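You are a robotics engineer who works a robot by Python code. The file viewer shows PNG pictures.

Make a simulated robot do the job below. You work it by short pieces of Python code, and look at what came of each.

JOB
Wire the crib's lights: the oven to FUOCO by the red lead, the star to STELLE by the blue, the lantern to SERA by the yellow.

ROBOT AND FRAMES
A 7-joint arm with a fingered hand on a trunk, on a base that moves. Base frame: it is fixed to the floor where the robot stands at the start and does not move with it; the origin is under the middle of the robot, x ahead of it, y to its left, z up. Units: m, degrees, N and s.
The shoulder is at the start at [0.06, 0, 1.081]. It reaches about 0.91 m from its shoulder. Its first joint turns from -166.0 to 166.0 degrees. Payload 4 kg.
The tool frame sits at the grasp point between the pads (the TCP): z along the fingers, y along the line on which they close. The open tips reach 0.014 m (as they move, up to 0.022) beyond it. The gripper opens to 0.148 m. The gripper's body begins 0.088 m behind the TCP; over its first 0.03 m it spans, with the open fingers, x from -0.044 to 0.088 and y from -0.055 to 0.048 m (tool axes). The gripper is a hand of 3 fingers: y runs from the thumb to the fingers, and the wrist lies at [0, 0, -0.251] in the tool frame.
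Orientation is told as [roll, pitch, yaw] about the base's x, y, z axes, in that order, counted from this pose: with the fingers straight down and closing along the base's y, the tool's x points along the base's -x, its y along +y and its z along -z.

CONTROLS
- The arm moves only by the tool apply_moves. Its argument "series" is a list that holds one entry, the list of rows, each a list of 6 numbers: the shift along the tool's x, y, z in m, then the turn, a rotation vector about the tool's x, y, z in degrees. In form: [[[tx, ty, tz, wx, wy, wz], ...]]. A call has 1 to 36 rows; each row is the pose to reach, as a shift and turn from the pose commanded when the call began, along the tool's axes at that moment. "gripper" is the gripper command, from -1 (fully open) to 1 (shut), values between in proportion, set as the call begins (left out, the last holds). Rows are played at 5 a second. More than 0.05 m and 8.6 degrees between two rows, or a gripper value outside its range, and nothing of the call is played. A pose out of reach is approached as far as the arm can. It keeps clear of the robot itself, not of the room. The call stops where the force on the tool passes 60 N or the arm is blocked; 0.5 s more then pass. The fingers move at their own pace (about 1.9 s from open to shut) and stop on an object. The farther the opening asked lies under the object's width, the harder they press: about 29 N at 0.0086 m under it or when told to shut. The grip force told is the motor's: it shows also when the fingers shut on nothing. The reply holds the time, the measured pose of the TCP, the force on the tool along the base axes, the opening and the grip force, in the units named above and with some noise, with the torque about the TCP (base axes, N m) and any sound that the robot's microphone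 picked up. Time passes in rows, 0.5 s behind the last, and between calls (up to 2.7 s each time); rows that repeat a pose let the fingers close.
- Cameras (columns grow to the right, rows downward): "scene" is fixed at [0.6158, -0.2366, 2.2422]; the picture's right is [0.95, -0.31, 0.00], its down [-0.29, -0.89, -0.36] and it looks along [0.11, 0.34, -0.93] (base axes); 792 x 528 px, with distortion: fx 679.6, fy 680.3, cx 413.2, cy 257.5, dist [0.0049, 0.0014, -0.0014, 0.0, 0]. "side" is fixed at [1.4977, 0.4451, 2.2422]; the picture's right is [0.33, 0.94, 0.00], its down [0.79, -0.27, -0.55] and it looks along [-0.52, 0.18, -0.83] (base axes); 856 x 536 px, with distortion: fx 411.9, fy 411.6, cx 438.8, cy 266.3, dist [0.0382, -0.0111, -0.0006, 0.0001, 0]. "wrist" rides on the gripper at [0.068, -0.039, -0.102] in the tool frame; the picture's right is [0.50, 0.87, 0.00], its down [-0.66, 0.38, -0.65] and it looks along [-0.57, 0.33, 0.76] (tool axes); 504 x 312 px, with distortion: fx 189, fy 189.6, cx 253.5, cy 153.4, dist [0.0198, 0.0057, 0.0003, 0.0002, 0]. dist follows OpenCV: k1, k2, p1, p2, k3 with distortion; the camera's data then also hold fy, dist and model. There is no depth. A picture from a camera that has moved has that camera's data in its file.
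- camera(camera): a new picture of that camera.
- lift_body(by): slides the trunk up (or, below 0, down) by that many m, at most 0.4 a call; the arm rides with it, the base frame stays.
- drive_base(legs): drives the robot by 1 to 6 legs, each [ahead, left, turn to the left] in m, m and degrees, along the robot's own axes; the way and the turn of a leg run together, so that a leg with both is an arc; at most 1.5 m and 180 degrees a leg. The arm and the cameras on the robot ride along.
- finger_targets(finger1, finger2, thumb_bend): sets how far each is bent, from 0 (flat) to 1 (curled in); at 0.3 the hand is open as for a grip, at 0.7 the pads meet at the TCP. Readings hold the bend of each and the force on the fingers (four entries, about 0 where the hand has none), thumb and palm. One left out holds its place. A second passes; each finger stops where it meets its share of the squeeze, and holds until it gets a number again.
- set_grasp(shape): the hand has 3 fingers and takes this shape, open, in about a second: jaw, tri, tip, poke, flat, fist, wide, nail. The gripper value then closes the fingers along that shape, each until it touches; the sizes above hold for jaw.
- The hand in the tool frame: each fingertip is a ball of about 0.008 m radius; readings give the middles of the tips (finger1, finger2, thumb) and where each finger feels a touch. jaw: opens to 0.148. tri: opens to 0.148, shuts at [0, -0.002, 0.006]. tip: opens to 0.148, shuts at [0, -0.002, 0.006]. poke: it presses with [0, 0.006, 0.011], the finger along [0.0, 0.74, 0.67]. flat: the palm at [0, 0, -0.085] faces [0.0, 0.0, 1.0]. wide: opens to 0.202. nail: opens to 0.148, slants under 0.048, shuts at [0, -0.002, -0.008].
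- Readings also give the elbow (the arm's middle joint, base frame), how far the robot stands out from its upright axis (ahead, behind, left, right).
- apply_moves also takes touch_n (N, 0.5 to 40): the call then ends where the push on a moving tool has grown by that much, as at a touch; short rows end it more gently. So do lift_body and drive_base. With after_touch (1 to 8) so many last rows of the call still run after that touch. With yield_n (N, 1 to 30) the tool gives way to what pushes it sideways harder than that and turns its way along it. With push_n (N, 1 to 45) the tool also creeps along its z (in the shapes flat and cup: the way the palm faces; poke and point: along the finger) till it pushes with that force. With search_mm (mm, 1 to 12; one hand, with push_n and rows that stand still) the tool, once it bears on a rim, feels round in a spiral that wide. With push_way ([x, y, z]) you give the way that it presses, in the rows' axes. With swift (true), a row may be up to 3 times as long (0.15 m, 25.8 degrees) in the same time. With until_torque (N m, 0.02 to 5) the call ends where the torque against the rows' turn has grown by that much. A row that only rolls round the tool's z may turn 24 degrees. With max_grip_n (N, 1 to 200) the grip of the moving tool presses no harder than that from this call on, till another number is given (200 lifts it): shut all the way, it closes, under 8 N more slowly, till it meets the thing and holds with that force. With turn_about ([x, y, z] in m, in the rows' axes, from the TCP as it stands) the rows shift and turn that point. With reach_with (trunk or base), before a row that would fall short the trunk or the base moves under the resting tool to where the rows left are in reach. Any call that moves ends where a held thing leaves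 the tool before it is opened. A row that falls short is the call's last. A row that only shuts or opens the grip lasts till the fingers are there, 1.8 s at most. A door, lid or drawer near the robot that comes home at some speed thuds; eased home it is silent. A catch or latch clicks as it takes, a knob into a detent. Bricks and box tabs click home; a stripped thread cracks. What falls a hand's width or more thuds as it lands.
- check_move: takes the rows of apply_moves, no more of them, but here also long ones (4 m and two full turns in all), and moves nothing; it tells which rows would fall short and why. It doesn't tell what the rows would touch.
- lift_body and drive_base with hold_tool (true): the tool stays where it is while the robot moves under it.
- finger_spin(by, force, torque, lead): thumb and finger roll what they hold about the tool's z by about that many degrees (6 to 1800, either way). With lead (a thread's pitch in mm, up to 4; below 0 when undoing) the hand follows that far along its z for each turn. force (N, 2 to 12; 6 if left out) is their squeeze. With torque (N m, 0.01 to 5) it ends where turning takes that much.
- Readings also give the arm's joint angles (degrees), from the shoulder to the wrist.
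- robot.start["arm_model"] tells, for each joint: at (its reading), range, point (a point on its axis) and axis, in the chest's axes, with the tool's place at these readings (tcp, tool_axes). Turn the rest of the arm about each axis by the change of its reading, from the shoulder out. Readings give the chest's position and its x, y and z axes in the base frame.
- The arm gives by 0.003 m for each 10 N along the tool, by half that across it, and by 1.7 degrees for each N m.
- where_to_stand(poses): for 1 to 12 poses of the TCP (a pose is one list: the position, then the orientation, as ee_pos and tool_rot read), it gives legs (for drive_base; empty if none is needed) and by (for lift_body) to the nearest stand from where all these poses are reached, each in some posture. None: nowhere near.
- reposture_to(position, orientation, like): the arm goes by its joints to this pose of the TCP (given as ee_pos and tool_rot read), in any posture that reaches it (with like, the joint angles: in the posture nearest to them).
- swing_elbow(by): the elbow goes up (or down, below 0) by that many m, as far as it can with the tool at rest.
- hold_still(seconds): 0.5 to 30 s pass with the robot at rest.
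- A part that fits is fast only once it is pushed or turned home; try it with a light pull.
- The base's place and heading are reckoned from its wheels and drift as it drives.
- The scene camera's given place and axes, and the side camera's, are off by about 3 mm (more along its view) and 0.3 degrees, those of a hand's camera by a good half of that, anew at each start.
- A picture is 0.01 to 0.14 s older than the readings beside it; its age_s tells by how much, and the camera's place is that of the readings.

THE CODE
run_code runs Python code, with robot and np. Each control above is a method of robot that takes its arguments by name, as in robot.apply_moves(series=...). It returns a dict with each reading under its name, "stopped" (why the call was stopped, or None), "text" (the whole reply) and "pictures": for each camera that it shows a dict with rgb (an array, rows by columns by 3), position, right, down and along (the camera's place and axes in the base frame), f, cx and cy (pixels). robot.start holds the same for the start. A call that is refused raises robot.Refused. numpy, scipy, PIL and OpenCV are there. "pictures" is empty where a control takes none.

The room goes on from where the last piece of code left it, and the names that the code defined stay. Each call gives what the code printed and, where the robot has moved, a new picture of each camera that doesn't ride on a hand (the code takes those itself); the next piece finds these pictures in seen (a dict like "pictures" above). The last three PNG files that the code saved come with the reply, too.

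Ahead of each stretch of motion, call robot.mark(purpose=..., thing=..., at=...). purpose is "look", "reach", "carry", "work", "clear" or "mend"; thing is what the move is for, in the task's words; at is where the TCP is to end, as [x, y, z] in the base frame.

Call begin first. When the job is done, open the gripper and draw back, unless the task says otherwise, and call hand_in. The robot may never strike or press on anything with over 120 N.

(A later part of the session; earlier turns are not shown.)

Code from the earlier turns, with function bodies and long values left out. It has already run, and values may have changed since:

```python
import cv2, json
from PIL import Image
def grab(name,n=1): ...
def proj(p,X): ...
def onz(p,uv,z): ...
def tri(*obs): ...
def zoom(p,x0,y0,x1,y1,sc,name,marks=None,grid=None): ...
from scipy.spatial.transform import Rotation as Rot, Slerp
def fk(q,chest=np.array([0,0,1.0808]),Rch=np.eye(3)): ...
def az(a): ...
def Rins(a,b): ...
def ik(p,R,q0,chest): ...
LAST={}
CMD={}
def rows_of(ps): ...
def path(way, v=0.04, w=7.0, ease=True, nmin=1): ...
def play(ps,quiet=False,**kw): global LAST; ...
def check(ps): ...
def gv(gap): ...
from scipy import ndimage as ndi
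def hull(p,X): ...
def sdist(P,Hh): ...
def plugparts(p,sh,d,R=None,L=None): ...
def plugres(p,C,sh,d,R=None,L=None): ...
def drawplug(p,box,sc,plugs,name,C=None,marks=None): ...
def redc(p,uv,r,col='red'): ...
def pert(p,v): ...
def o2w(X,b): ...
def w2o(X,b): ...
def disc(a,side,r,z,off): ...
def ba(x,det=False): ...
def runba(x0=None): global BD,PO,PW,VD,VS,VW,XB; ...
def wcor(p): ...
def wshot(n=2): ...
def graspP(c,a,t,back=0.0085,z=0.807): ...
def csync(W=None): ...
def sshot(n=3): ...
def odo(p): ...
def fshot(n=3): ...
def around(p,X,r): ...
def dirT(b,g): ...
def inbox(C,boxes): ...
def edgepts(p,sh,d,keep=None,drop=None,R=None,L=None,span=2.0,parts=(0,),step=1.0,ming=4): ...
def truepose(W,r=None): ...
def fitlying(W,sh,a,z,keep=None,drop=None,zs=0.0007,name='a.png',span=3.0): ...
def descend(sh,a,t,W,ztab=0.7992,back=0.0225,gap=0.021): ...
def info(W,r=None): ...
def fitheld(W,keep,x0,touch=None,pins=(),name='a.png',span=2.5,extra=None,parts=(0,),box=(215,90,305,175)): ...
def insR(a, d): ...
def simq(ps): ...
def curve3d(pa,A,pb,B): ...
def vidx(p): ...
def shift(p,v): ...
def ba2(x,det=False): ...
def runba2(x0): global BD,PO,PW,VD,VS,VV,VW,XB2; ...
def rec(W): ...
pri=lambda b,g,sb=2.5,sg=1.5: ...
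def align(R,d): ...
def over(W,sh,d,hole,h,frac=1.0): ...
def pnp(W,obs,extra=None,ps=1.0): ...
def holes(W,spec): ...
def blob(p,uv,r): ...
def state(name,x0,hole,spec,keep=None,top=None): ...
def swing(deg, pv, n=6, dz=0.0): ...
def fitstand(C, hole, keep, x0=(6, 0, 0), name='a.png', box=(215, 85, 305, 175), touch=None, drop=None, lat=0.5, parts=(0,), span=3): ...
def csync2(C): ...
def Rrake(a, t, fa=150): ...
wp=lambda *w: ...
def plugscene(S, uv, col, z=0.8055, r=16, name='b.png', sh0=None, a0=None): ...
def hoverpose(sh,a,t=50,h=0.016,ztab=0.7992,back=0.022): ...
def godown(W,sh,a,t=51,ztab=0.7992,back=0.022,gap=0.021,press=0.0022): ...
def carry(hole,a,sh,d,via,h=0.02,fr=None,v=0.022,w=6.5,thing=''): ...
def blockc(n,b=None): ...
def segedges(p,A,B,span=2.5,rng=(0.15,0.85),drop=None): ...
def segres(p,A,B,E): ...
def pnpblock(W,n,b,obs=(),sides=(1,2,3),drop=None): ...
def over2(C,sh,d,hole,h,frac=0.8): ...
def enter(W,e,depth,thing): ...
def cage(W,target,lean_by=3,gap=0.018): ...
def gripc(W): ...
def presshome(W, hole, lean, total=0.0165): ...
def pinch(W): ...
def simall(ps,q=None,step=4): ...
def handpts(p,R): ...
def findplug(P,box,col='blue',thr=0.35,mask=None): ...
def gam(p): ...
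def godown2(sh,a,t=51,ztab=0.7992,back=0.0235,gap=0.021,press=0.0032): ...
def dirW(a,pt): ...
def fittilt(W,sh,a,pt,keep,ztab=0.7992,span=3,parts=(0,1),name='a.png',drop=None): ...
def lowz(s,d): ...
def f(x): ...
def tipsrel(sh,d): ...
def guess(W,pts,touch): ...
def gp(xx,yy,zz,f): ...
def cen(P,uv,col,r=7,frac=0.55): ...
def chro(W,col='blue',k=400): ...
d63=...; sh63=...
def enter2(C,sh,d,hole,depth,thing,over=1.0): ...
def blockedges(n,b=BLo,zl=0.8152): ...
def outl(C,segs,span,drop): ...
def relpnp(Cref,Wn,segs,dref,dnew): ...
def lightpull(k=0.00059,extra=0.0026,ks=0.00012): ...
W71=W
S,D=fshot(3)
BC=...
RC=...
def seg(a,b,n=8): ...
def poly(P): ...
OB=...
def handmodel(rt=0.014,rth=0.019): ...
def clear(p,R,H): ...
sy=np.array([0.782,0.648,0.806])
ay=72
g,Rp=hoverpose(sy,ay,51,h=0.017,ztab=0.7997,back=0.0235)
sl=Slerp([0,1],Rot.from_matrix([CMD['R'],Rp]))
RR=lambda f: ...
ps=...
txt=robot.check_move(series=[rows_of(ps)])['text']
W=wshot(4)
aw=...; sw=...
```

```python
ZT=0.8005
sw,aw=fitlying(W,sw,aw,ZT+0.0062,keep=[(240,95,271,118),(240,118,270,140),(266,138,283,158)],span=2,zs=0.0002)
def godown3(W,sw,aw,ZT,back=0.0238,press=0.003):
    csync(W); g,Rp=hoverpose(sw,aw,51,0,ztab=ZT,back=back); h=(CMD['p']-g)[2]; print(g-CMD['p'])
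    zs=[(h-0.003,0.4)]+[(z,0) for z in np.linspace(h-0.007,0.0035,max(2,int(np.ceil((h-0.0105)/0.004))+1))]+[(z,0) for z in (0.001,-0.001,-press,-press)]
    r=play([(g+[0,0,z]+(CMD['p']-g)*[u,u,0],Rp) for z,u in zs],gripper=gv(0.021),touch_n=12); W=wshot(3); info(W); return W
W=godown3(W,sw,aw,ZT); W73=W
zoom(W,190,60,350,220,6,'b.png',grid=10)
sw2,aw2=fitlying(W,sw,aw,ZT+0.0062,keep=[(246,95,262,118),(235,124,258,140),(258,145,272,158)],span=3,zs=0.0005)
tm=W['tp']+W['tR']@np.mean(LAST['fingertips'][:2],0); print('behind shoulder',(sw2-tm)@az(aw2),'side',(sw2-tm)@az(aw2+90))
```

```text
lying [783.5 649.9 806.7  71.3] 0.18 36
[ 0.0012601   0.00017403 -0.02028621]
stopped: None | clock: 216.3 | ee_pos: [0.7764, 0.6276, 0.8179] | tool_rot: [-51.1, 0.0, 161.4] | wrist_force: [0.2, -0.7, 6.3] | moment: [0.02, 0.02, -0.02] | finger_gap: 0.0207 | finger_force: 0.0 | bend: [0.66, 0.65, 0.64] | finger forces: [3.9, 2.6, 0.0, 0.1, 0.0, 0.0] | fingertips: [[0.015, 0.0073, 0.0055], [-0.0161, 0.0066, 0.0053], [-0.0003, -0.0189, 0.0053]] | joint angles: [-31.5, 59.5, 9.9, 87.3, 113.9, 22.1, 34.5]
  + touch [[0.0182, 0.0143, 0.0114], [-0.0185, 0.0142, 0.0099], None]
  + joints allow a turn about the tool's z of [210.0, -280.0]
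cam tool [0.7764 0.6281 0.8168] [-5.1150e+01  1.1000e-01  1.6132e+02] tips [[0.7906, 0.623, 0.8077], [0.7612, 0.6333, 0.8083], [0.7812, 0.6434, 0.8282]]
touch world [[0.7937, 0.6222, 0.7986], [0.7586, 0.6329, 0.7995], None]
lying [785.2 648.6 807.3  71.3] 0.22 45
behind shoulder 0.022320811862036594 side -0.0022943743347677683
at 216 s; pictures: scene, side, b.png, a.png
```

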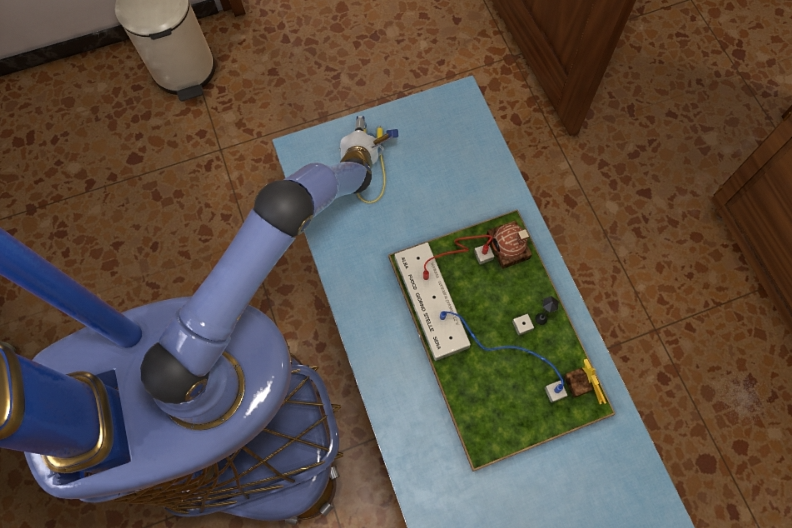

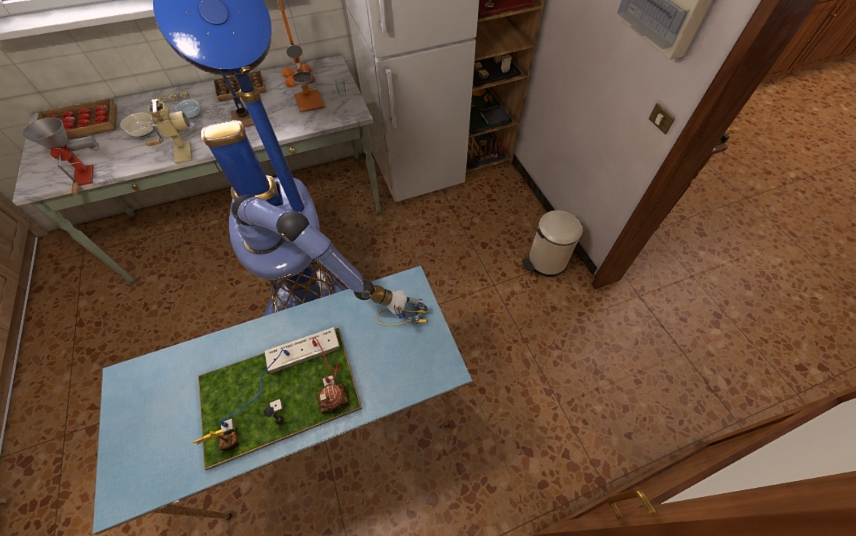

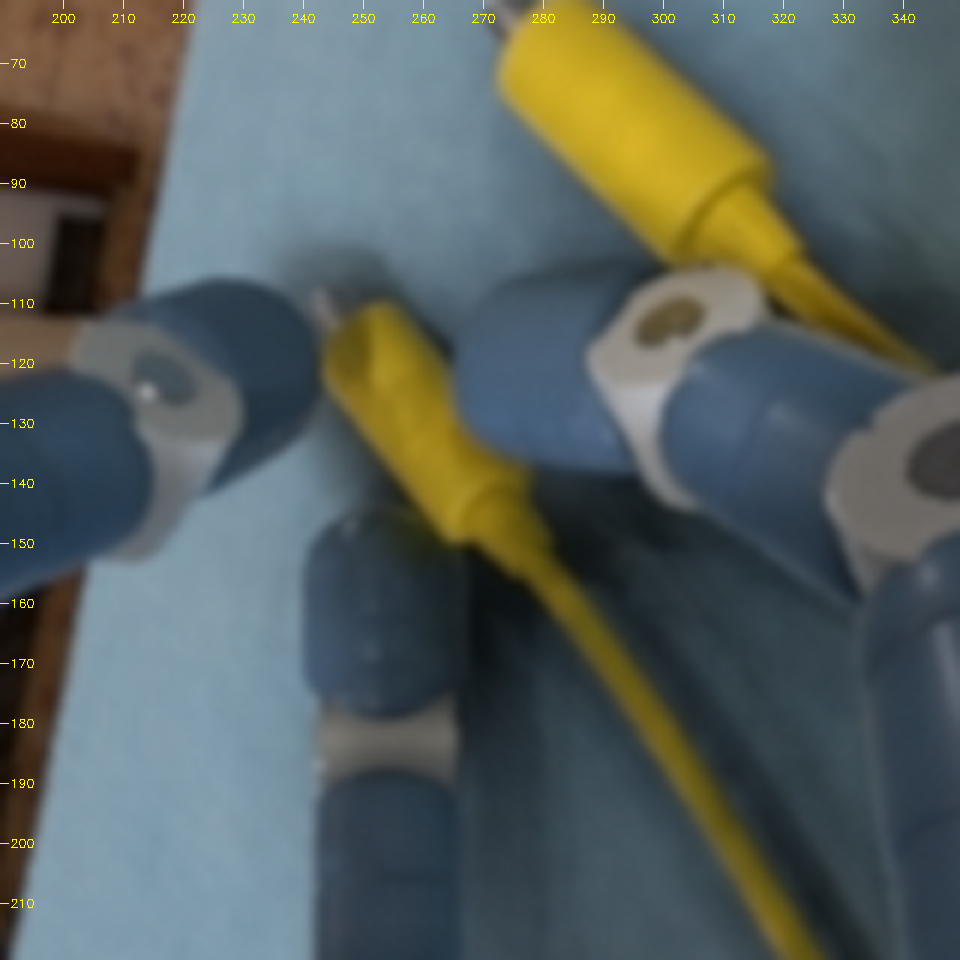

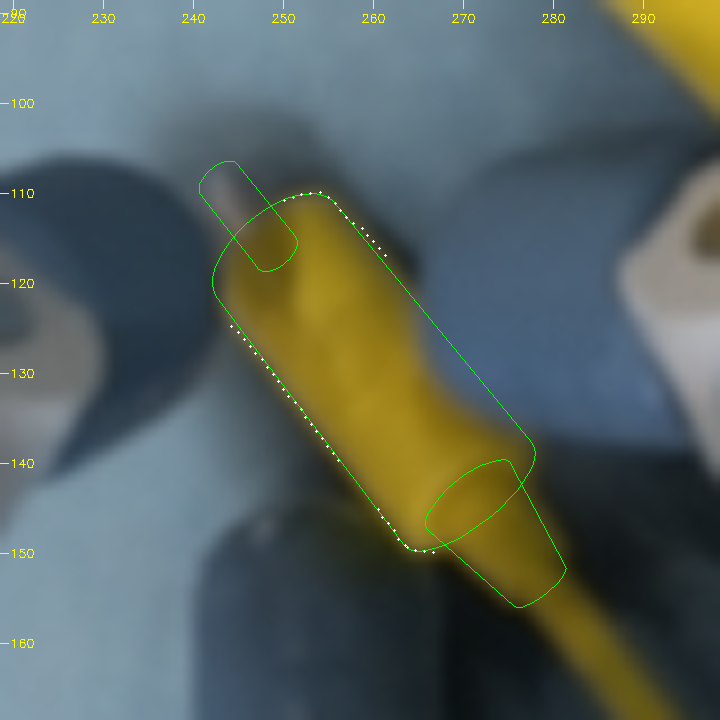

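```python
W=pinch(W); W74=W
x=guess(W,[(0.008,(242,110)),(0,(247,117)),(-0.0273,(268,146))],LAST['touch'])
KY=[(246,105,257,119),(243,128,254,140),(258,146,270,158),(274,142,284,153)]
sh,d,x=fitheld(W,KY,x,LAST['touch'],extra=pri(39,0),parts=(0,1),span=2.5); tipsrel(sh,d)
sh74,d74,x74=sh,d,x
zoom(W,150,20,400,260,4,'b.png')
```

```text
stopped: None | clock: 217.2 | ee_pos: [0.776, 0.627, 0.8145] | tool_rot: [-50.9, 0.0, 161.3] | wrist_force: [-1.8, 0.2, 0.1] | moment: [0.02, -0.02, -0.01] | finger_gap: 0.0098 | finger_force: 6.6 | bend: [0.69, 0.68, 0.64] | finger forces: [6.4, 6.6, 0.0, 0.0, 0.0, 0.0] | fingertips: [[0.0108, 0.0035, 0.0042], [-0.0119, 0.0034, 0.004], [0.0006, -0.0183, 0.0066]] | joint angles: [-31.6, 59.7, 9.9, 87.1, 113.8, 22.0, 34.4]
  + mean force [0.11, 0.0, 1.96]
  + touch [[0.0058, 0.0048, 0.0043], [-0.0068, 0.0047, 0.0052], None]
cam tool [0.7753 0.6289 0.8154] [-5.0930e+01 -1.0000e-02  1.6134e+02] tips [[0.7859, 0.6265, 0.81], [0.7643, 0.6337, 0.8102], [0.7812, 0.6445, 0.8254]]
touch world [[0.7809, 0.6274, 0.8089], [0.7692, 0.6321, 0.8085], None]
guess [ 0.9 -7.7 22.2 38.9  2.7] 1.54
held [ 1.  -9.4 19.8 41.7 -0.2] sd [0.5 0.5 0.9 1.9 1.1] cost 11.2 n 51 touch from shoulder [21.0, 20.2] pin tip [  1.  -15.3  26.5]
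along 20.2 n -0.8 | along 20.3 n -1.0 | along 3.9 n -15.5 |
at 217 s; pictures: scene, side, a.png, b.png
```

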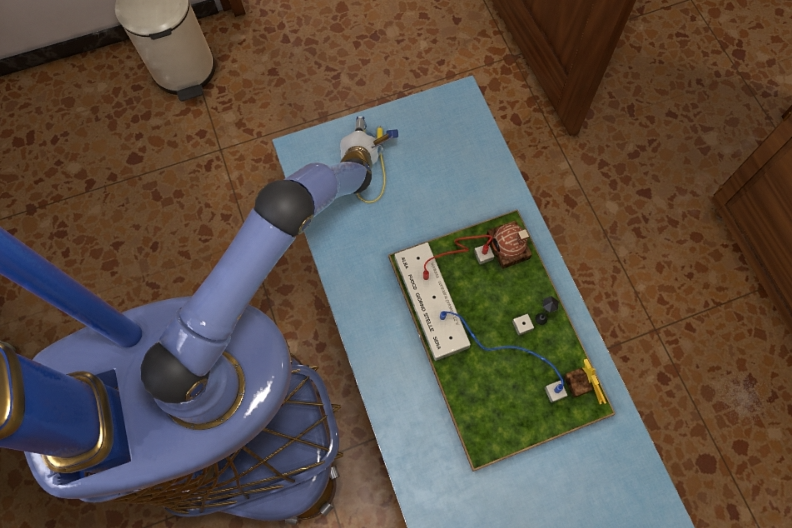

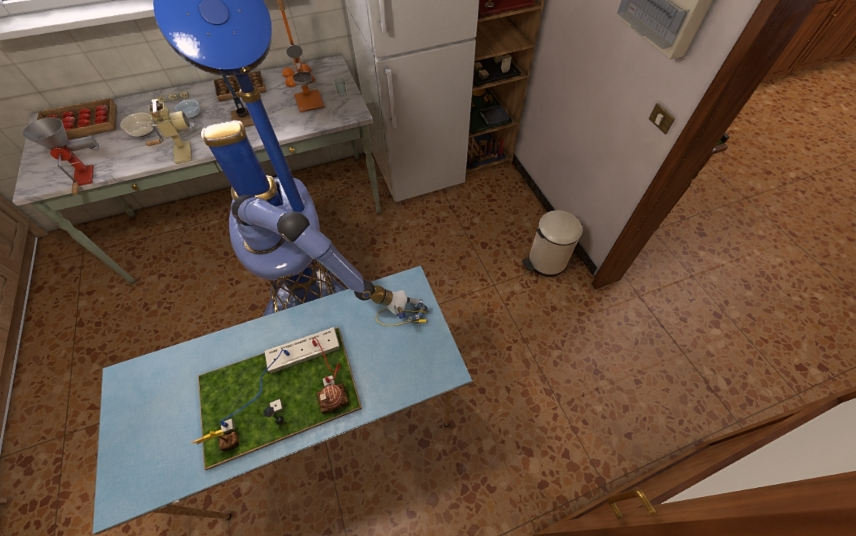

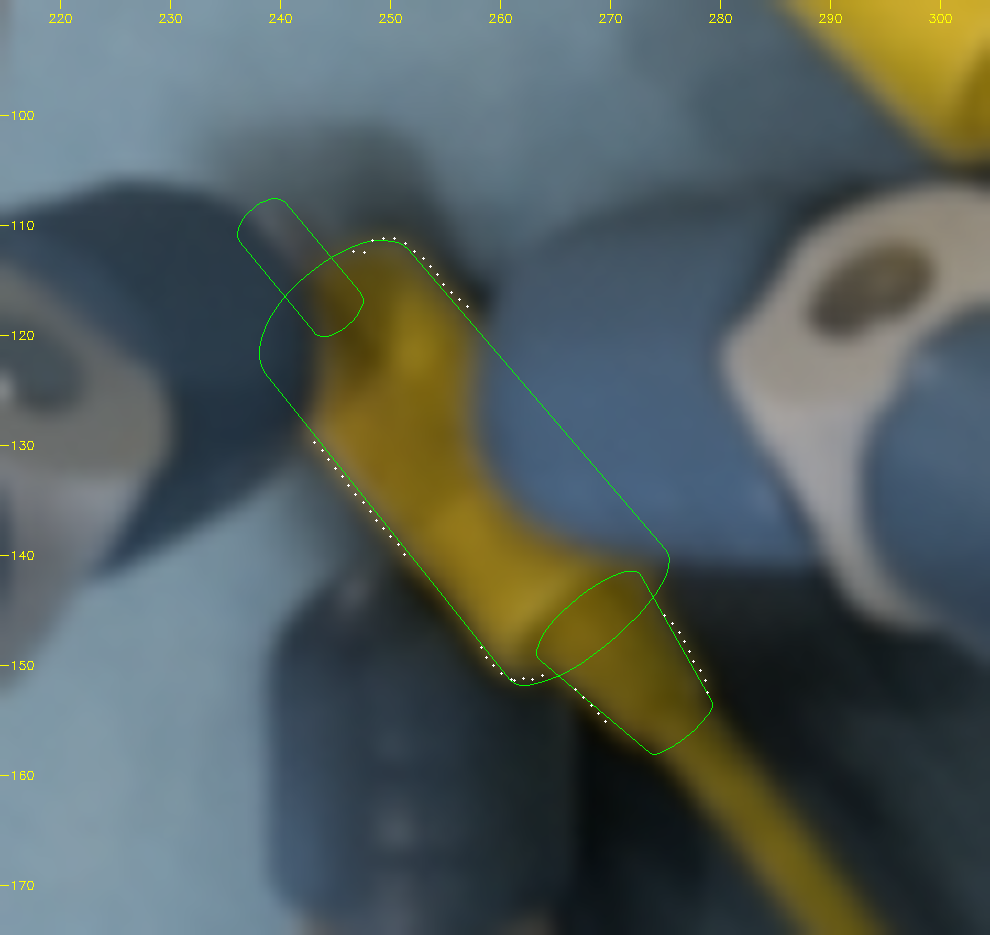

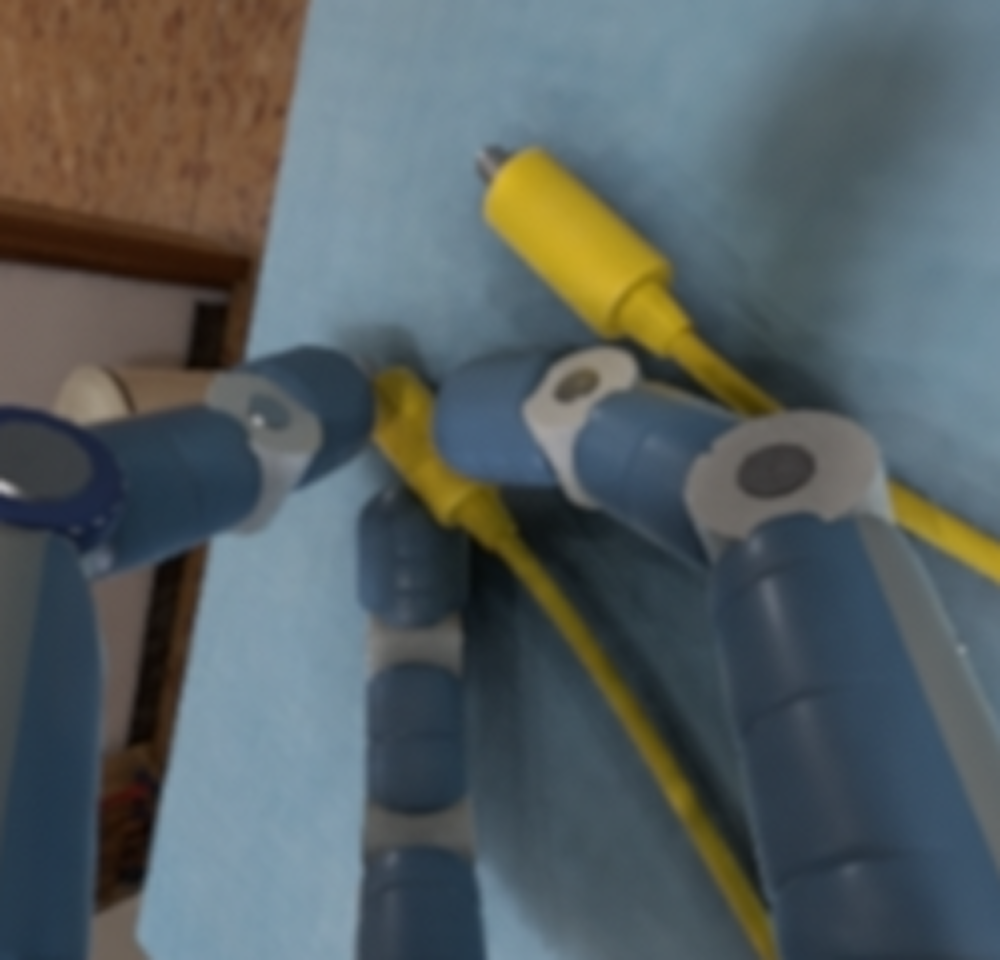

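```python
shY=np.array([0,-0.0082,0.0218]); dY=dirT(40,0)
csync(W74); C0=dict(CMD)
RiY=insR(178,dirT(43,0)); sl=Slerp([0,1],Rot.from_matrix([CMD['R'],RiY])); RR=lambda f:sl(float(np.clip(f,0,1))).as_matrix()
def pivot(p,R):
    v=-(R@dY); h=v[:2]+0.45*R[:2,1]*(v[2]>0)*v[2]; h=h/np.linalg.norm(h); return p+np.r_[h*0.045,0.02*v[2]-0.012*(1-v[2])]
def pend(ps,m0,p0,L=0.335,extra=6,zg=lambda x:0.812,ret=False):
    P=np.array([pivot(*p0)]+[pivot(p,R) for p,R in ps]+[pivot(*ps[-1])]*extra); t=np.arange(len(P))*0.2; dt=0.002; T=np.arange(0,t[-1],dt)
    Q=np.column_stack([np.interp(T,t,P[:,i]) for i in range(3)]); Q=ndi.uniform_filter1d(Q,60,axis=0,mode='nearest')
    x=np.array(m0,float); v=np.zeros(3); out=[]
    for q in Q:
        xo=x.copy(); v=v*(1-0.12*dt)+[0,0,-9.81*dt]; x=x+v*dt; r=x-q; n=np.linalg.norm(r)
        if n>L: x=q+r*L/n
        if x[2]<zg(x):
            pen=zg(x)-x[2]; x[2]=zg(x); dx=(x-xo)[:2]; nn=np.linalg.norm(dx); x[:2]=xo[:2]+dx*max(0,1-0.6*pen/max(nn,1e-12))
        v=(x-xo)/dt; out.append(np.r_[x,q])
    return np.array(out)
def design(A,B,nz=11,n0=8,nh=21,zt=1.29,ze=1.215):
    from scipy.interpolate import PchipInterpolator
    N=n0+nh+6; k=np.arange(1,N+1)
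    wp=np.array([A,(0.745,0.42),(0.715,0.25),(0.735,0.06),B]); s=np.r_[0,np.cumsum(np.linalg.norm(np.diff(wp,axis=0),axis=1))]; f=PchipInterpolator(s,wp)
    raw=lambda kk:f(np.clip((kk-n0)/nh,0,1)*s[-1])
    xy=np.mean([raw(k-j) for j in np.linspace(0.25,5.5,12)],0)
    u=np.clip((k-1)/(n0-1),0,1); xy=xy+(C0['p'][:2]-A)*(1-(3*u**2-2*u**3))[:,None]
    z=PchipInterpolator([0,1,2,3,nz-3,nz+1,nz+7,N-9,N],[C0['p'][2],C0['p'][2]+.012,C0['p'][2]+.04,C0['p'][2]+.083,1.115,1.235,zt,zt,ze])(k)
    fr=PchipInterpolator([0,3,n0+2,N-5,N],[0,0,0.1,0.95,1])(k)
    return [(np.r_[a,b],RR(c)) for a,b,c in zip(xy,z,fr)]
m0=(0.815,0.618,0.812)
for A in ((0.79,0.60),(0.81,0.63),(0.825,0.65)):
    ps=design(np.array(A),np.array((0.803,-0.127)))
    o=pend(ps,m0,(C0['p'],C0['R']),extra=12); e=(o[-600:,:2]-o[-600:,3:5])
    st=max(np.linalg.norm(ps[i+1][0]-ps[i][0]) for i in range(len(ps)-1)); sr=max(np.degrees(Rot.from_matrix(ps[i+1][1].T@ps[i][1]).magnitude()) for i in range(len(ps)-1))
    print(A,len(ps),'swing',np.abs(e).max(0).round(3),'pivot',o[-1,3:].round(3),'step',round(st,3),round(sr,1))
    print('  over board',[o[np.argmin(np.abs(o[:,1]-yy)),:3].round(3).tolist() for yy in (0.31,0.23,0.12,0.05)])
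ps=design(np.array((0.82,0.642)),np.array((0.803,-0.127))); check(ps); simall(ps)
```

```text
(0.79, 0.6) 35 swing [0.019 0.034] pivot [ 0.848 -0.129  1.235] step 0.046 7.3
  over board [[0.724, 0.31, 0.958], [0.755, 0.23, 0.97], [0.724, 0.12, 0.972], [0.797, 0.05, 0.976]]
(0.81, 0.63) 35 swing [0.008 0.017] pivot [ 0.848 -0.129  1.235] step 0.046 7.3
  over board [[0.733, 0.31, 0.962], [0.745, 0.23, 0.969], [0.733, 0.12, 0.972], [0.783, 0.05, 0.974]]
(0.825, 0.65) 35 swing [0.001 0.006] pivot [ 0.848 -0.129  1.235] step 0.047 7.3
  over board [[0.744, 0.31, 0.963], [0.737, 0.23, 0.968], [0.748, 0.12, 0.972], [0.769, 0.05, 0.974]]
every row is in reach
fingertips at the last pose, as now bent (base frame): [[0.812, -0.119, 1.213], [0.811, -0.142, 1.213], [0.797, -0.129, 1.196]]
3 [0.793 0.634 0.943] [-36.  46.   3.  85.  82.  24.  74.] 0.0
7 [0.82  0.642 1.115] [-47.  42. -18.  61.  52.  48. 113.] 0.0
11 [0.8   0.593 1.235] [-46.  37. -24.  44.  42.  70. 118.] 0.0
15 [0.756 0.458 1.282] [-46.  19. -26.  59.  29.  79.  96.] 0.0
19 [0.724 0.31  1.29 ] [-47.   2. -28.  77.   9.  78.  70.] 0.0
23 [0.722 0.159 1.29 ] [-44. -11. -33.  90.  -7.  71.  40.] 0.0
27 [0.75  0.011 1.285] [-47. -15. -53.  93.  -8.  59.   5.] 0.0
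31 [ 0.792 -0.104  1.251] [-78. -21. -91.  88. -10.  51. -13.] 0.0
34 [ 0.803 -0.127  1.215] [-81. -25. -95.  91. -14.  45. -16.] 0.0
at 217 s; pictures: scene, side
```

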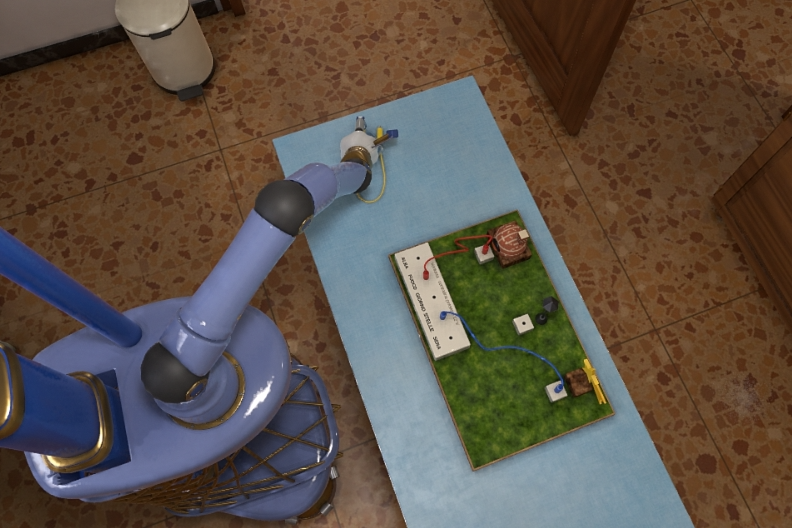

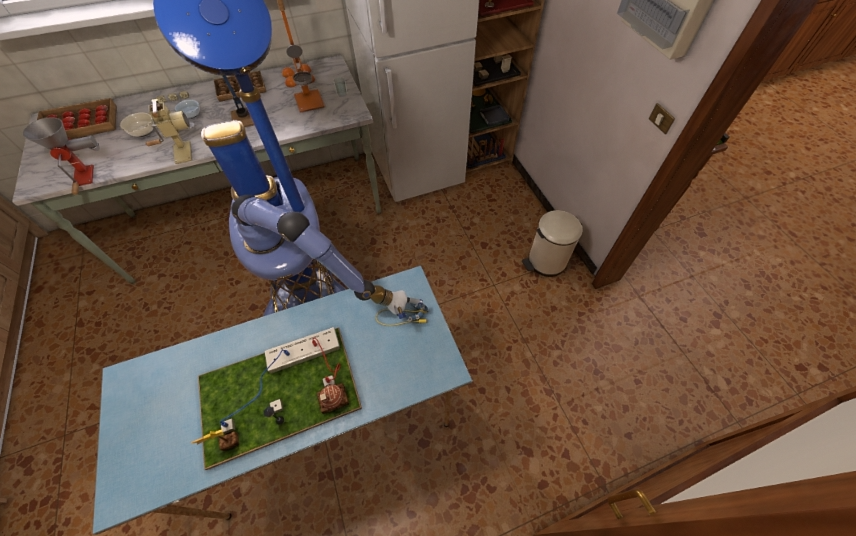

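```python
CMD.update(C0)
psA=design(np.array((0.818,0.64)),np.array((0.803,-0.118)))
piY=PO['SERA']+[0,0,0.012]-RiY@(shY+dirT(43,0)*0.009)
CMD['p'],CMD['R']=psA[-1]
wayB=[((0.804,-0.118,1.155),RiY),((0.804,-0.05,1.127),RiY),((0.803,0.02,1.072),RiY),((0.801,0.068,0.985),RiY),(piY+[0,0,0.02],RiY),(piY,RiY)]
psB=path(wayB,v=0.023,w=6.5); print(len(psB),piY)
CMD.update(C0)
check(psA[1::2]+[psA[-1]]+psB[1::2]+[psB[-1]])
q,_=simall(psA,step=0); q,_=simall(psB,q,4); print(fk(q,np.array(LAST['chest position']))[2].round(2))
o=pend(psA+[psA[-1]]*8+psB,m0,(C0['p'],C0['R']),zg=lambda x:0.812 if x[1]>0.32 else 0.822); print(o[-1].round(3))
```

```text
22 [0.79906621 0.08041016 0.88770841]
every row is in reach
fingertips at the last pose, as now bent (base frame): [[0.807, 0.09, 0.886], [0.806, 0.067, 0.886], [0.792, 0.079, 0.869]]
3 [ 0.804 -0.115  1.149] [-81. -26. -98. 103. -16.  33. -15.] 0.0
7 [ 0.804 -0.033  1.117] [-81. -17. -94. 115. -13.  23.  -8.] 0.0
11 [0.803 0.028 1.062] [ -97.  -11. -107.  124.  -14.   10.    1.] 0.0
15 [0.801 0.067 0.989] [-110.  -27. -109.  132. -109.   20.   93.] 0.0
19 [0.799 0.08  0.908] [-117.  -47. -113.  135. -132.   38.  106.] 0.0
21 [0.799 0.08  0.888] [-119.  -51. -116.  135. -136.   41.  107.] 0.0
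[[ 0.31  0.12  0.92]
 [ 0.31  0.12  1.08]
 [ 0.35  0.05  1.15]
 [ 0.47 -0.1   1.28]
 [ 0.54 -0.05  1.22]
 [ 0.63  0.09  1.07]
 [ 0.68  0.08  1.02]]
[ 0.851 -0.09   0.822  0.844  0.079  0.908]
at 217 s; pictures: scene, side
```

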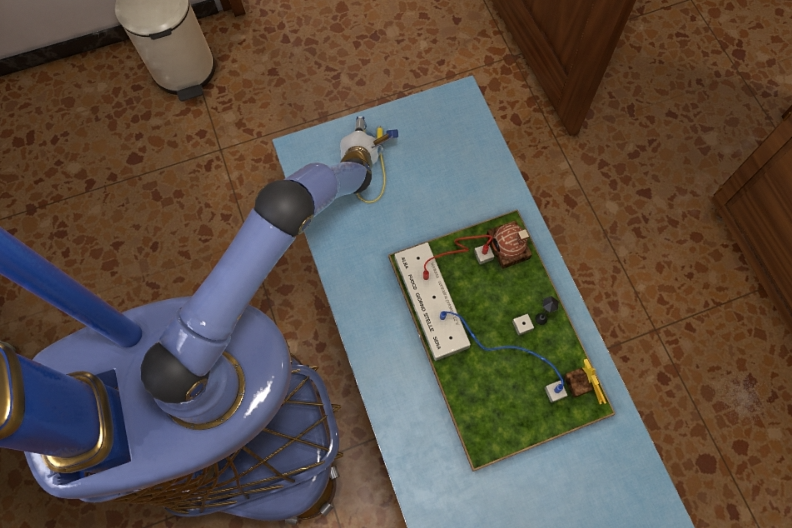

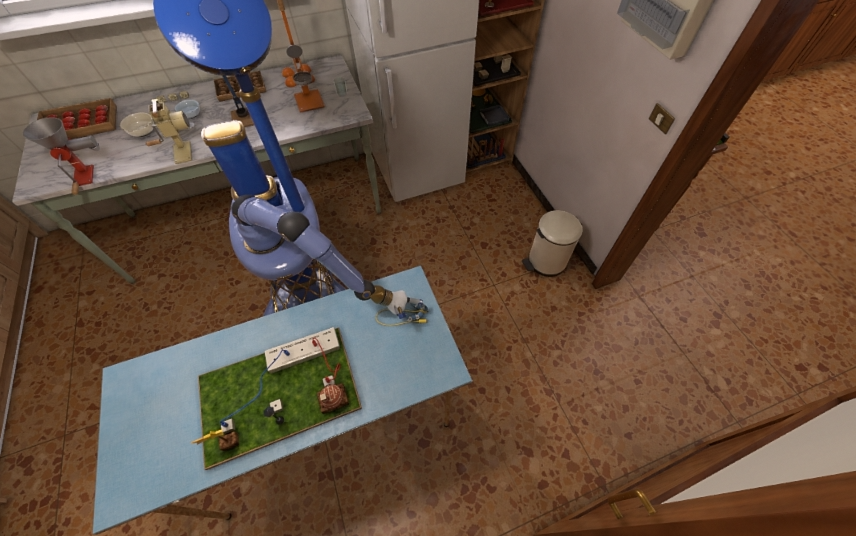

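```python
def design2(A,B,xm=0.73,zt=1.25,ze=1.20,fe=0.85,nz=11,n0=8,nh=21):
    from scipy.interpolate import PchipInterpolator
    N=n0+nh+6; k=np.arange(1,N+1)
    wp=np.array([A,(xm+0.028,0.42),(xm,0.25),(xm+0.02,0.06),B]); s=np.r_[0,np.cumsum(np.linalg.norm(np.diff(wp,axis=0),axis=1))]; f=PchipInterpolator(s,wp)
    raw=lambda kk:f(np.clip((kk-n0)/nh,0,1)*s[-1])
    xy=np.mean([raw(k-j) for j in np.linspace(0.25,5.5,12)],0)
    u=np.clip((k-1)/(n0-1),0,1); xy=xy+(C0['p'][:2]-A)*(1-(3*u**2-2*u**3))[:,None]
    z=PchipInterpolator([0,1,2,3,nz-3,nz+1,nz+6,N-9,N],[C0['p'][2],C0['p'][2]+.012,C0['p'][2]+.04,C0['p'][2]+.083,1.115,1.22,zt,zt,ze])(k)
    fr=PchipInterpolator([0,3,n0+2,N-4,N],[0,0,0.1,0.95*fe,fe])(k)
    return [(np.r_[a,b],RR(c)) for a,b,c in zip(xy,z,fr)]
def track(ps,q=None):
    q=np.array(LAST['joint angles']) if q is None else q; ch=np.array(LAST['chest position']); Q=[]
    for p,R in ps: q,e=ik(p,R,q,ch); Q.append(q)
    return np.array(Q)
for xm,zt,fe in ((0.73,1.25,1),(0.73,1.25,0.85),(0.745,1.25,0.85),(0.745,1.24,0.75)):
    CMD.update(C0); psA=design2(np.array((0.818,0.64)),np.array((0.812,-0.108)),xm,zt,1.20,fe)
    CMD['p'],CMD['R']=psA[-1]
    wayB=[((0.812,-0.108,1.155),RR(fe)),((0.81,-0.045,1.127),RR(fe+(1-fe)*.3)),((0.806,0.02,1.072),RR(fe+(1-fe)*.6)),((0.802,0.068,0.985),RR(fe+(1-fe)*.9)),(piY+[0,0,0.02],RiY),(piY,RiY)]
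    psB=path(wayB,v=0.023,w=6.5); CMD.update(C0); Q=track(psA+psB)
    o=pend(psA,m0,(C0['p'],C0['R']),extra=12); e=(o[-600:,:2]-o[-600:,3:5])
    print(xm,zt,fe,'min j2',Q[:,1].min().round(0),'top',Q[len(psA)-1].round(0),'end',Q[-1].round(0),'max step',np.abs(np.diff(Q,axis=0)).max(0).round(0),'swing',np.abs(e).max(0).round(3),'pivot',o[-1,3:].round(3))
    print('  over board',[o[np.argmin(np.abs(o[:,1]-yy)),:3].round(3).tolist() for yy in (0.31,0.23,0.12,0.05)])
```

```text
0.73 1.25 1 min j2 -11.0 top [-18.  12. -60.  95.  47.  51. -58.] end [ -38.   39.  -50.  135.  140.   36. -127.] max step [ 8.  6.  8.  7. 18.  6. 17.] swing [0.004 0.012] pivot [ 0.857 -0.11   1.22 ]
  over board [[0.753, 0.31, 0.921], [0.754, 0.23, 0.928], [0.754, 0.12, 0.931], [0.788, 0.05, 0.933]]
0.73 1.25 0.85 min j2 -5.0 top [ -5.  17. -49.  83.  40.  63. -33.] end [ -34.   36.  -45.  135.  143.   34. -133.] max step [ 7.  5.  8.  7. 29.  6. 28.] swing [0.004 0.013] pivot [ 0.846 -0.137  1.219]
  over board [[0.751, 0.31, 0.919], [0.75, 0.23, 0.925], [0.749, 0.12, 0.928], [0.779, 0.05, 0.931]]
0.745 1.25 0.85 min j2 -2.0 top [ -3.  16. -46.  83.  38.  63. -32.] end [ -32.   35.  -43.  135.  144.   33. -134.] max step [ 8.  5.  8.  7. 31.  6. 30.] swing [0.004 0.013] pivot [ 0.846 -0.137  1.219]
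  over board [[0.766, 0.31, 0.919], [0.765, 0.23, 0.925], [0.764, 0.12, 0.928], [0.794, 0.05, 0.931]]
0.745 1.24 0.75 min j2 1.0 top [  3.  21. -43.  75.  38.  73. -19.] end [ -32.   35.  -43.  135.  144.   33. -135.] max step [11.  5. 11.  7. 35.  6. 35.] swing [0.004 0.013] pivot [ 0.84  -0.144  1.217]
  over board [[0.764, 0.31, 0.908], [0.762, 0.23, 0.912], [0.76, 0.12, 0.916], [0.789, 0.05, 0.919]]
at 217 s; pictures: none, as the robot has not moved
```

```python
CMD.update(C0)
RiY=insR(174,dirT(43,0)); sl=Slerp([0,1],Rot.from_matrix([CMD['R'],RiY])); fe=0.87
piY=PO['SERA']+[0,0,0.012]-RiY@(shY+dirT(43,0)*0.009)
psA=design2(np.array((0.818,0.64)),np.array((0.814,-0.108)),0.735,1.25,1.20,fe)
wayB=[((0.814,-0.108,1.155),RR(fe)),((0.811,-0.045,1.125),RR(fe+(1-fe)*.3)),((0.806,0.02,1.068),RR(fe+(1-fe)*.6)),((0.802,0.068,0.985),RR(fe+(1-fe)*.9)),(piY+[0,0,0.02],RiY),(piY,RiY)]
txt=robot.check_move(series=[rows_of(psA)])['text']; assert txt.startswith('every row'),txt
robot.mark(purpose='carry',thing='yellow lead: first plug to SERA',at=[float(v) for v in piY-[0,0,0.015]])
r=play(psA)
pos=[];ims=[]
for i in range(3):
    S=odo(pert(grab('scene',1),VS)); u,gm=findplug(S,(462,405,545,470),'yellow'); X=onz(S,u,0.883); pos.append(X); ims.append(zoom(S,430,340,570,480,3,None,marks=[u])); print(u,round(gm,2),X.round(3))
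Image.fromarray(np.hstack(ims)).save('a.png')
pos=np.array(pos); ok=(r['stopped'] is None and min(LAST['finger forces'][:2])>4 and (pos[:,0]>0.80).all() and (pos[:,0]<0.895).all() and (pos[:,1]>-0.167).all() and (pos[:,1]<-0.10).all())
print('go on',ok)
if ok:
    r=play(path(wayB,v=0.023,w=6.5))
    W=wshot(3); W75=W; info(W)
    zoom(W,170,10,340,180,6,'b.png',marks=[proj(W,PO[n])[0] for n in ['STELLE','GIORNO','lantern','SERA']],grid=10)
    S,D=fshot(1); zoom(S,390,270,600,480,4,'c.png',grid=20)
```

```text
stopped: None | clock: 224.7 | ee_pos: [0.8174, -0.1113, 1.199] | tool_rot: [33.5, 10.1, -106.7] | wrist_force: [1.0, -0.1, -0.4] | moment: [0.01, -0.01, 0.01] | finger_gap: 0.0096 | finger_force: 5.2 | bend: [0.69, 0.68, 0.64] | finger forces: [5.6, 5.4, 0.0, 0.0, 0.1, 0.0] | fingertips: [[0.0108, 0.0035, 0.0042], [-0.0118, 0.0054, 0.0041], [0.0006, -0.0183, 0.0066]] | joint angles: [-3.8, 15.3, -44.8, 84.4, 35.6, 58.8, -29.2]
  + touch [[0.0066, 0.0044, 0.0045], [-0.0057, 0.0069, 0.0065], None]
  + joints allow a turn about the tool's z of [220.0, -150.0]
[478. 437.] 0.8 [ 0.789 -0.132  0.883]
[476. 446.] 0.8 [ 0.779 -0.147  0.883]
[478. 437.] 0.8 [ 0.789 -0.132  0.883]
go on False
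at 225 s; pictures: scene, side, a.png
```

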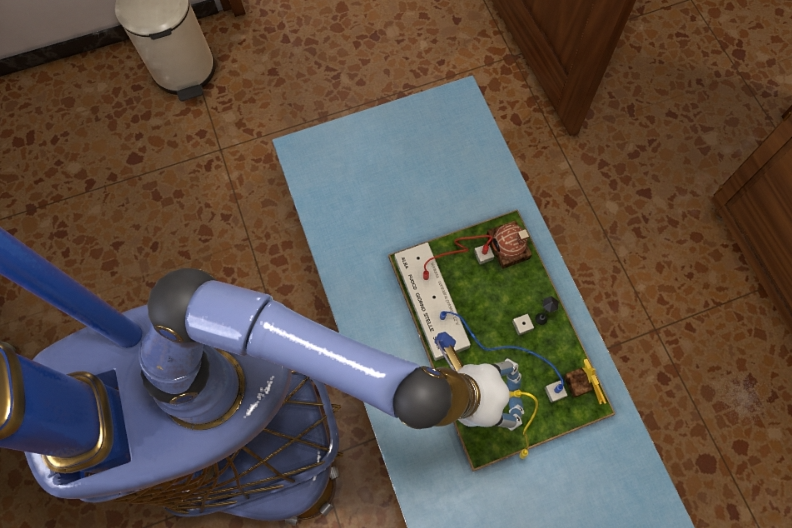

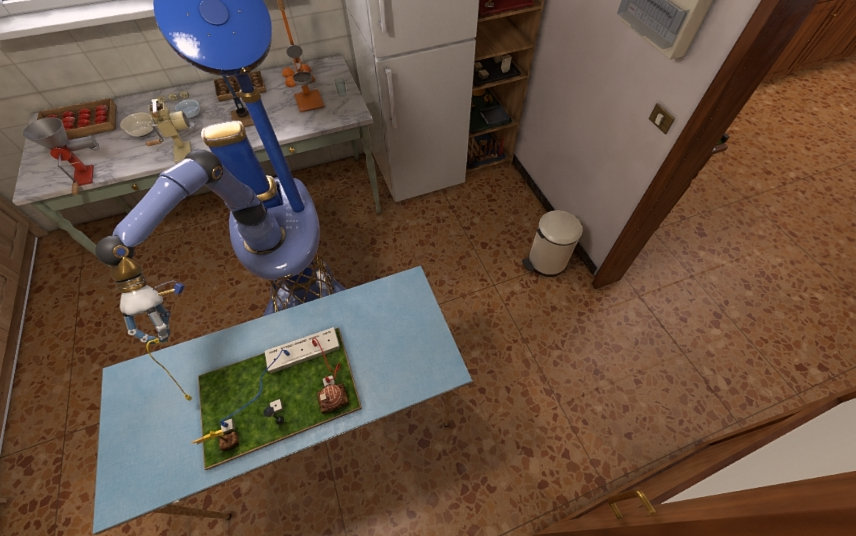

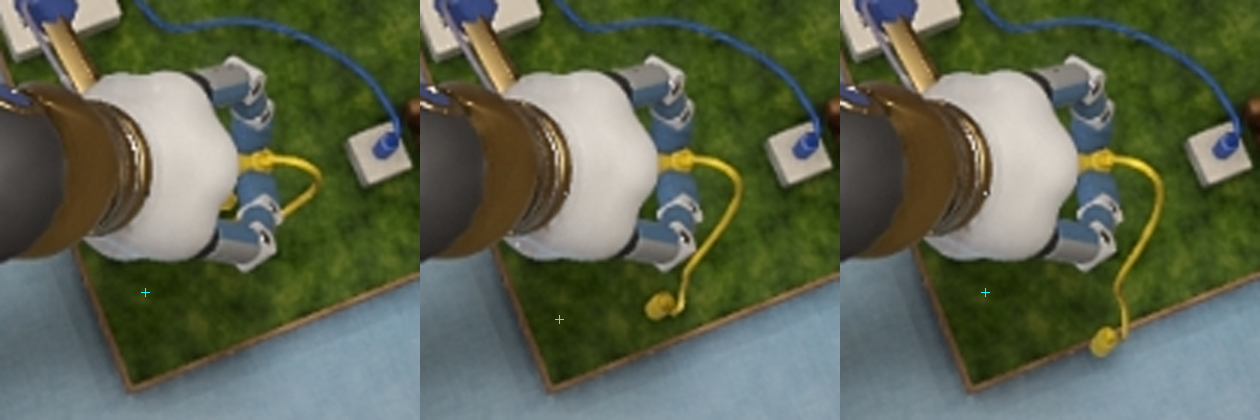

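```python
from scipy.interpolate import PchipInterpolator
Sx=odo(pert(seen['scene'],VS)); Dx=odo(pert(seen['side'],VD)); Xh,eh=tri((Sx,(524,453.5)),(Dx,(188,397.5))); print('hanging plug',Xh.round(3),eh)
zc=float(np.clip(Xh[2]-0.003,0.87,0.895)); ztouch=1.199-(zc-0.023-0.8152); print('touch at TCP z',ztouch)
def findY(img,box=(165,378,232,414)):
    x0,y0,x1,y1=box; f=img[y0:y1,x0:x1].astype(np.float32); g=cv2.GaussianBlur(np.minimum(f[...,0],f[...,1]*1.3)-f[...,2],(0,0),1.4); y,x=np.unravel_index(g.argmax(),g.shape); return np.array([x+x0,y+y0],float),g.max()
c0=CMD['p'].copy(); om=2*np.pi/1.13
def profile(shift):
    tk=[-0.45,-0.2,0.2,0.57,1.2,1.95,2.8,3.65,4.15]
    P=np.array([c0,c0+[-0.001,0.001,-0.008],[0.808,c0[1]+shift,ztouch+0.022],[0.806,c0[1]+shift+0.006,ztouch],[0.805,-0.035,ztouch-0.033],[0.804,0.025,1.068],[0.802,0.068,0.985],piY+[0,0,0.02],piY])
    return PchipInterpolator(tk,P),PchipInterpolator(tk,[fe,fe,fe,fe,fe+(1-fe)*.3,fe+(1-fe)*.6,fe+(1-fe)*.9,1,1])
obs=[];fr_=[]
def frame():
    r=robot.camera(camera='side'); p=r['pictures']['side']; u,gm=findY(p['rgb']); X=onz(Dx,u,zc); obs.append((r['clock']-p.get('age_s',0.07),X[0],X[1],gm)); fr_.append(p['rgb'][370:420,165:235]); return r['clock']
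def fitsw():
    O=np.array(obs); A=np.c_[np.ones(len(O)),np.cos(om*O[:,0]),np.sin(om*O[:,0])]; c=np.linalg.lstsq(A,O[:,2],rcond=None)[0]
    return c[0],np.hypot(c[1],c[2]),np.arctan2(c[2],c[1])/om,np.std(A@c-O[:,2])
for i in range(8): tc=frame()
go=False
for i in range(9):
    ym,amp,tp_,res=fitsw()
    dly=(tp_-(tc+0.36)-0.45)%1.13      # from now till the profile has to begin
    if dly<0.24 or dly>1.08: go=True; dly=dly if dly<0.5 else dly-1.13; break
    tc=frame()
shift=float(np.clip((-0.148-(ym-amp))/2,0,amp*0.7))
go=go and res<0.014 and -0.165<ym<-0.12 and amp<0.075
if go:
    f_,g_=profile(shift); ts=np.clip(np.arange(1,40)*0.2-dly-0.45,-0.45,4.15); ts=ts[:np.argmax(ts>=4.15)+1]
    r=play([(f_(t),RR(float(g_(t)))) for t in ts])
print(np.round(obs,3)); print('mean',ym,'amp',amp,'res',res,'shift',shift,'dly',dly,'go',go)
Image.fromarray(cv2.resize(np.hstack(fr_[:8]),None,fx=2,fy=2)).save('a.png')
if go:
    W=wshot(3); W75=W; info(W)
    zoom(W,170,10,340,180,6,'b.png',marks=[proj(W,PO[n])[0] for n in ['STELLE','GIORNO','lantern','SERA']],grid=10)
    S,D=fshot(1); zoom(S,390,270,600,480,4,'c.png',grid=20)
```

```text
hanging plug [ 0.864 -0.188  0.873] [0.00040216650975167644, 0.0004021665097518162]
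touch at TCP z 1.1672000000000002
Traceback (most recent call last):
  File "code141", line 17, in <module>
    for i in range(8): tc=frame()
                          ~~~~~^^
  File "code141", line 13, in frame
    r=robot.camera(camera='side'); p=r['pictures']['side']; u,gm=findY(p['rgb']); X=onz(Dx,u,zc); obs.append((r['clock']-p.get('age_s',0.07),X[0],X[1],gm)); fr_.append(p['rgb'][370:420,165:235]); return r['clock']
                                                                                                              ~^^^^^^^^^
KeyError: 'clock'
at 228 s; pictures: none, as the robot has not moved
```

```python
import re
obs=[];fr_=[]
def frame():
    global RC_
    r=robot.camera(camera='side'); RC_=r; p=r['pictures']['side']; u,gm=findY(p['rgb']); X=onz(Dx,u,zc); obs.append((len(obs),p.get('age_s',0.07),X[0],X[1],gm)); fr_.append(p['rgb'][370:420,165:235])
def fitsw():
    O=np.array(obs)[-10:]; best=None
    for dt in np.arange(0.09,0.34,0.005):
        t=(O[:,0]-O[-1,0])*dt-O[:,1]; A=np.c_[np.ones(len(O)),np.cos(om*t),np.sin(om*t)]; c=np.linalg.lstsq(A,O[:,3],rcond=None)[0]; e=np.std(A@c-O[:,3])
        if best is None or e<best[3]: best=(c[0],np.hypot(c[1],c[2]),np.arctan2(c[2],c[1])/om,e,dt)
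    return best
for i in range(9): frame()
go=False
for i in range(9):
    ym,amp,tp_,res,dtf=fitsw()
    dly=(tp_-(0.26+min(dtf,0.16))-0.45)%1.13
    if dly<0.24 or dly>1.08: go=True; dly=dly if dly<0.5 else dly-1.13; break
    frame()
shift=float(np.clip((-0.148-(ym-amp))/2,0,amp*0.7))
go=go and res<0.014 and -0.168<ym<-0.12 and amp<0.075
if go:
    f_,g_=profile(shift); ts=np.clip(np.arange(1,40)*0.2-dly-0.45,-0.45,4.15); ts=ts[:np.argmax(ts>=4.15)+1]
    r=play([(f_(t),RR(float(g_(t)))) for t in ts])
print(np.round(obs,3)); print('mean',ym,'amp',amp,'res',res,'dt',dtf,'shift',shift,'dly',dly,'go',go); print(list(RC_.keys()),RC_['text'][:200])
Image.fromarray(cv2.resize(np.hstack(fr_[:8]),None,fx=2,fy=2)).save('a.png')
if go:
    W=wshot(3); W75=W; info(W)
    zoom(W,170,10,340,180,6,'b.png',marks=[proj(W,PO[n])[0] for n in ['STELLE','GIORNO','lantern','SERA']],grid=10)
    S,D=fshot(1); zoom(S,390,270,600,480,4,'c.png',grid=20)
```

```text
stopped: None | clock: 237.4 | ee_pos: [0.8032, 0.0786, 0.8866] | tool_rot: [42.8, 0.0, -96.0] | wrist_force: [0.6, 0.3, -0.4] | moment: [-0.02, -0.04, 0.0] | finger_gap: 0.0091 | finger_force: 5.1 | bend: [0.7, 0.69, 0.64] | finger forces: [4.7, 4.7, 0.1, 0.1, 0.0, 0.0] | fingertips: [[0.011, 0.0041, 0.0045], [-0.0104, 0.0053, 0.0048], [0.0006, -0.0183, 0.0066]] | joint angles: [43.3, 35.5, 44.2, 133.9, 36.0, -31.7, -47.7]
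  + touch [[0.0053, 0.0057, 0.0072], [-0.006, 0.0061, 0.0066], None]
  + joints allow a turn about the tool's z of [290.0, -300.0]
[[ 0.00000e+00  4.30000e-02  8.59000e-01 -1.07000e-01  8.62630e+01]
 [ 1.00000e+00  4.00000e-02  8.63000e-01 -1.25000e-01  9.41610e+01]
 [ 2.00000e+00  5.60000e-02  8.61000e-01 -1.50000e-01  8.50020e+01]
 [ 3.00000e+00  4.30000e-02  8.63000e-01 -1.65000e-01  6.82480e+01]
 [ 4.00000e+00  4.00000e-02  8.63000e-01 -1.65000e-01  6.76150e+01]
 [ 5.00000e+00  9.30000e-02  8.61000e-01 -1.59000e-01  7.66510e+01]
 [ 6.00000e+00  3.30000e-02  8.58000e-01 -1.28000e-01  8.66450e+01]
 [ 7.00000e+00  3.90000e-02  8.58000e-01 -1.10000e-01  8.01370e+01]
 [ 8.00000e+00  3.60000e-02  8.57000e-01 -1.03000e-01  1.00937e+02]]
mean -0.13539192428450236 amp 0.03256664644191974 res 0.0012242981497651477 dt 0.13000000000000003 shift 0.009979285363211063 dly 0.23579480149116183 go True
['stopped', 'text', 'taken', 'pictures'] taken
cam tool [0.8031 0.0807 0.8845] [ 42.76   0.12 -95.95] tips [[0.8102, 0.091, 0.884], [0.8091, 0.0697, 0.8846], [0.7942, 0.0823, 0.8673]]
touch world [[0.8126, 0.0851, 0.8831], [0.8114, 0.0738, 0.8838], None]
at 238 s; pictures: scene, side, a.png, b.png, c.png
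```

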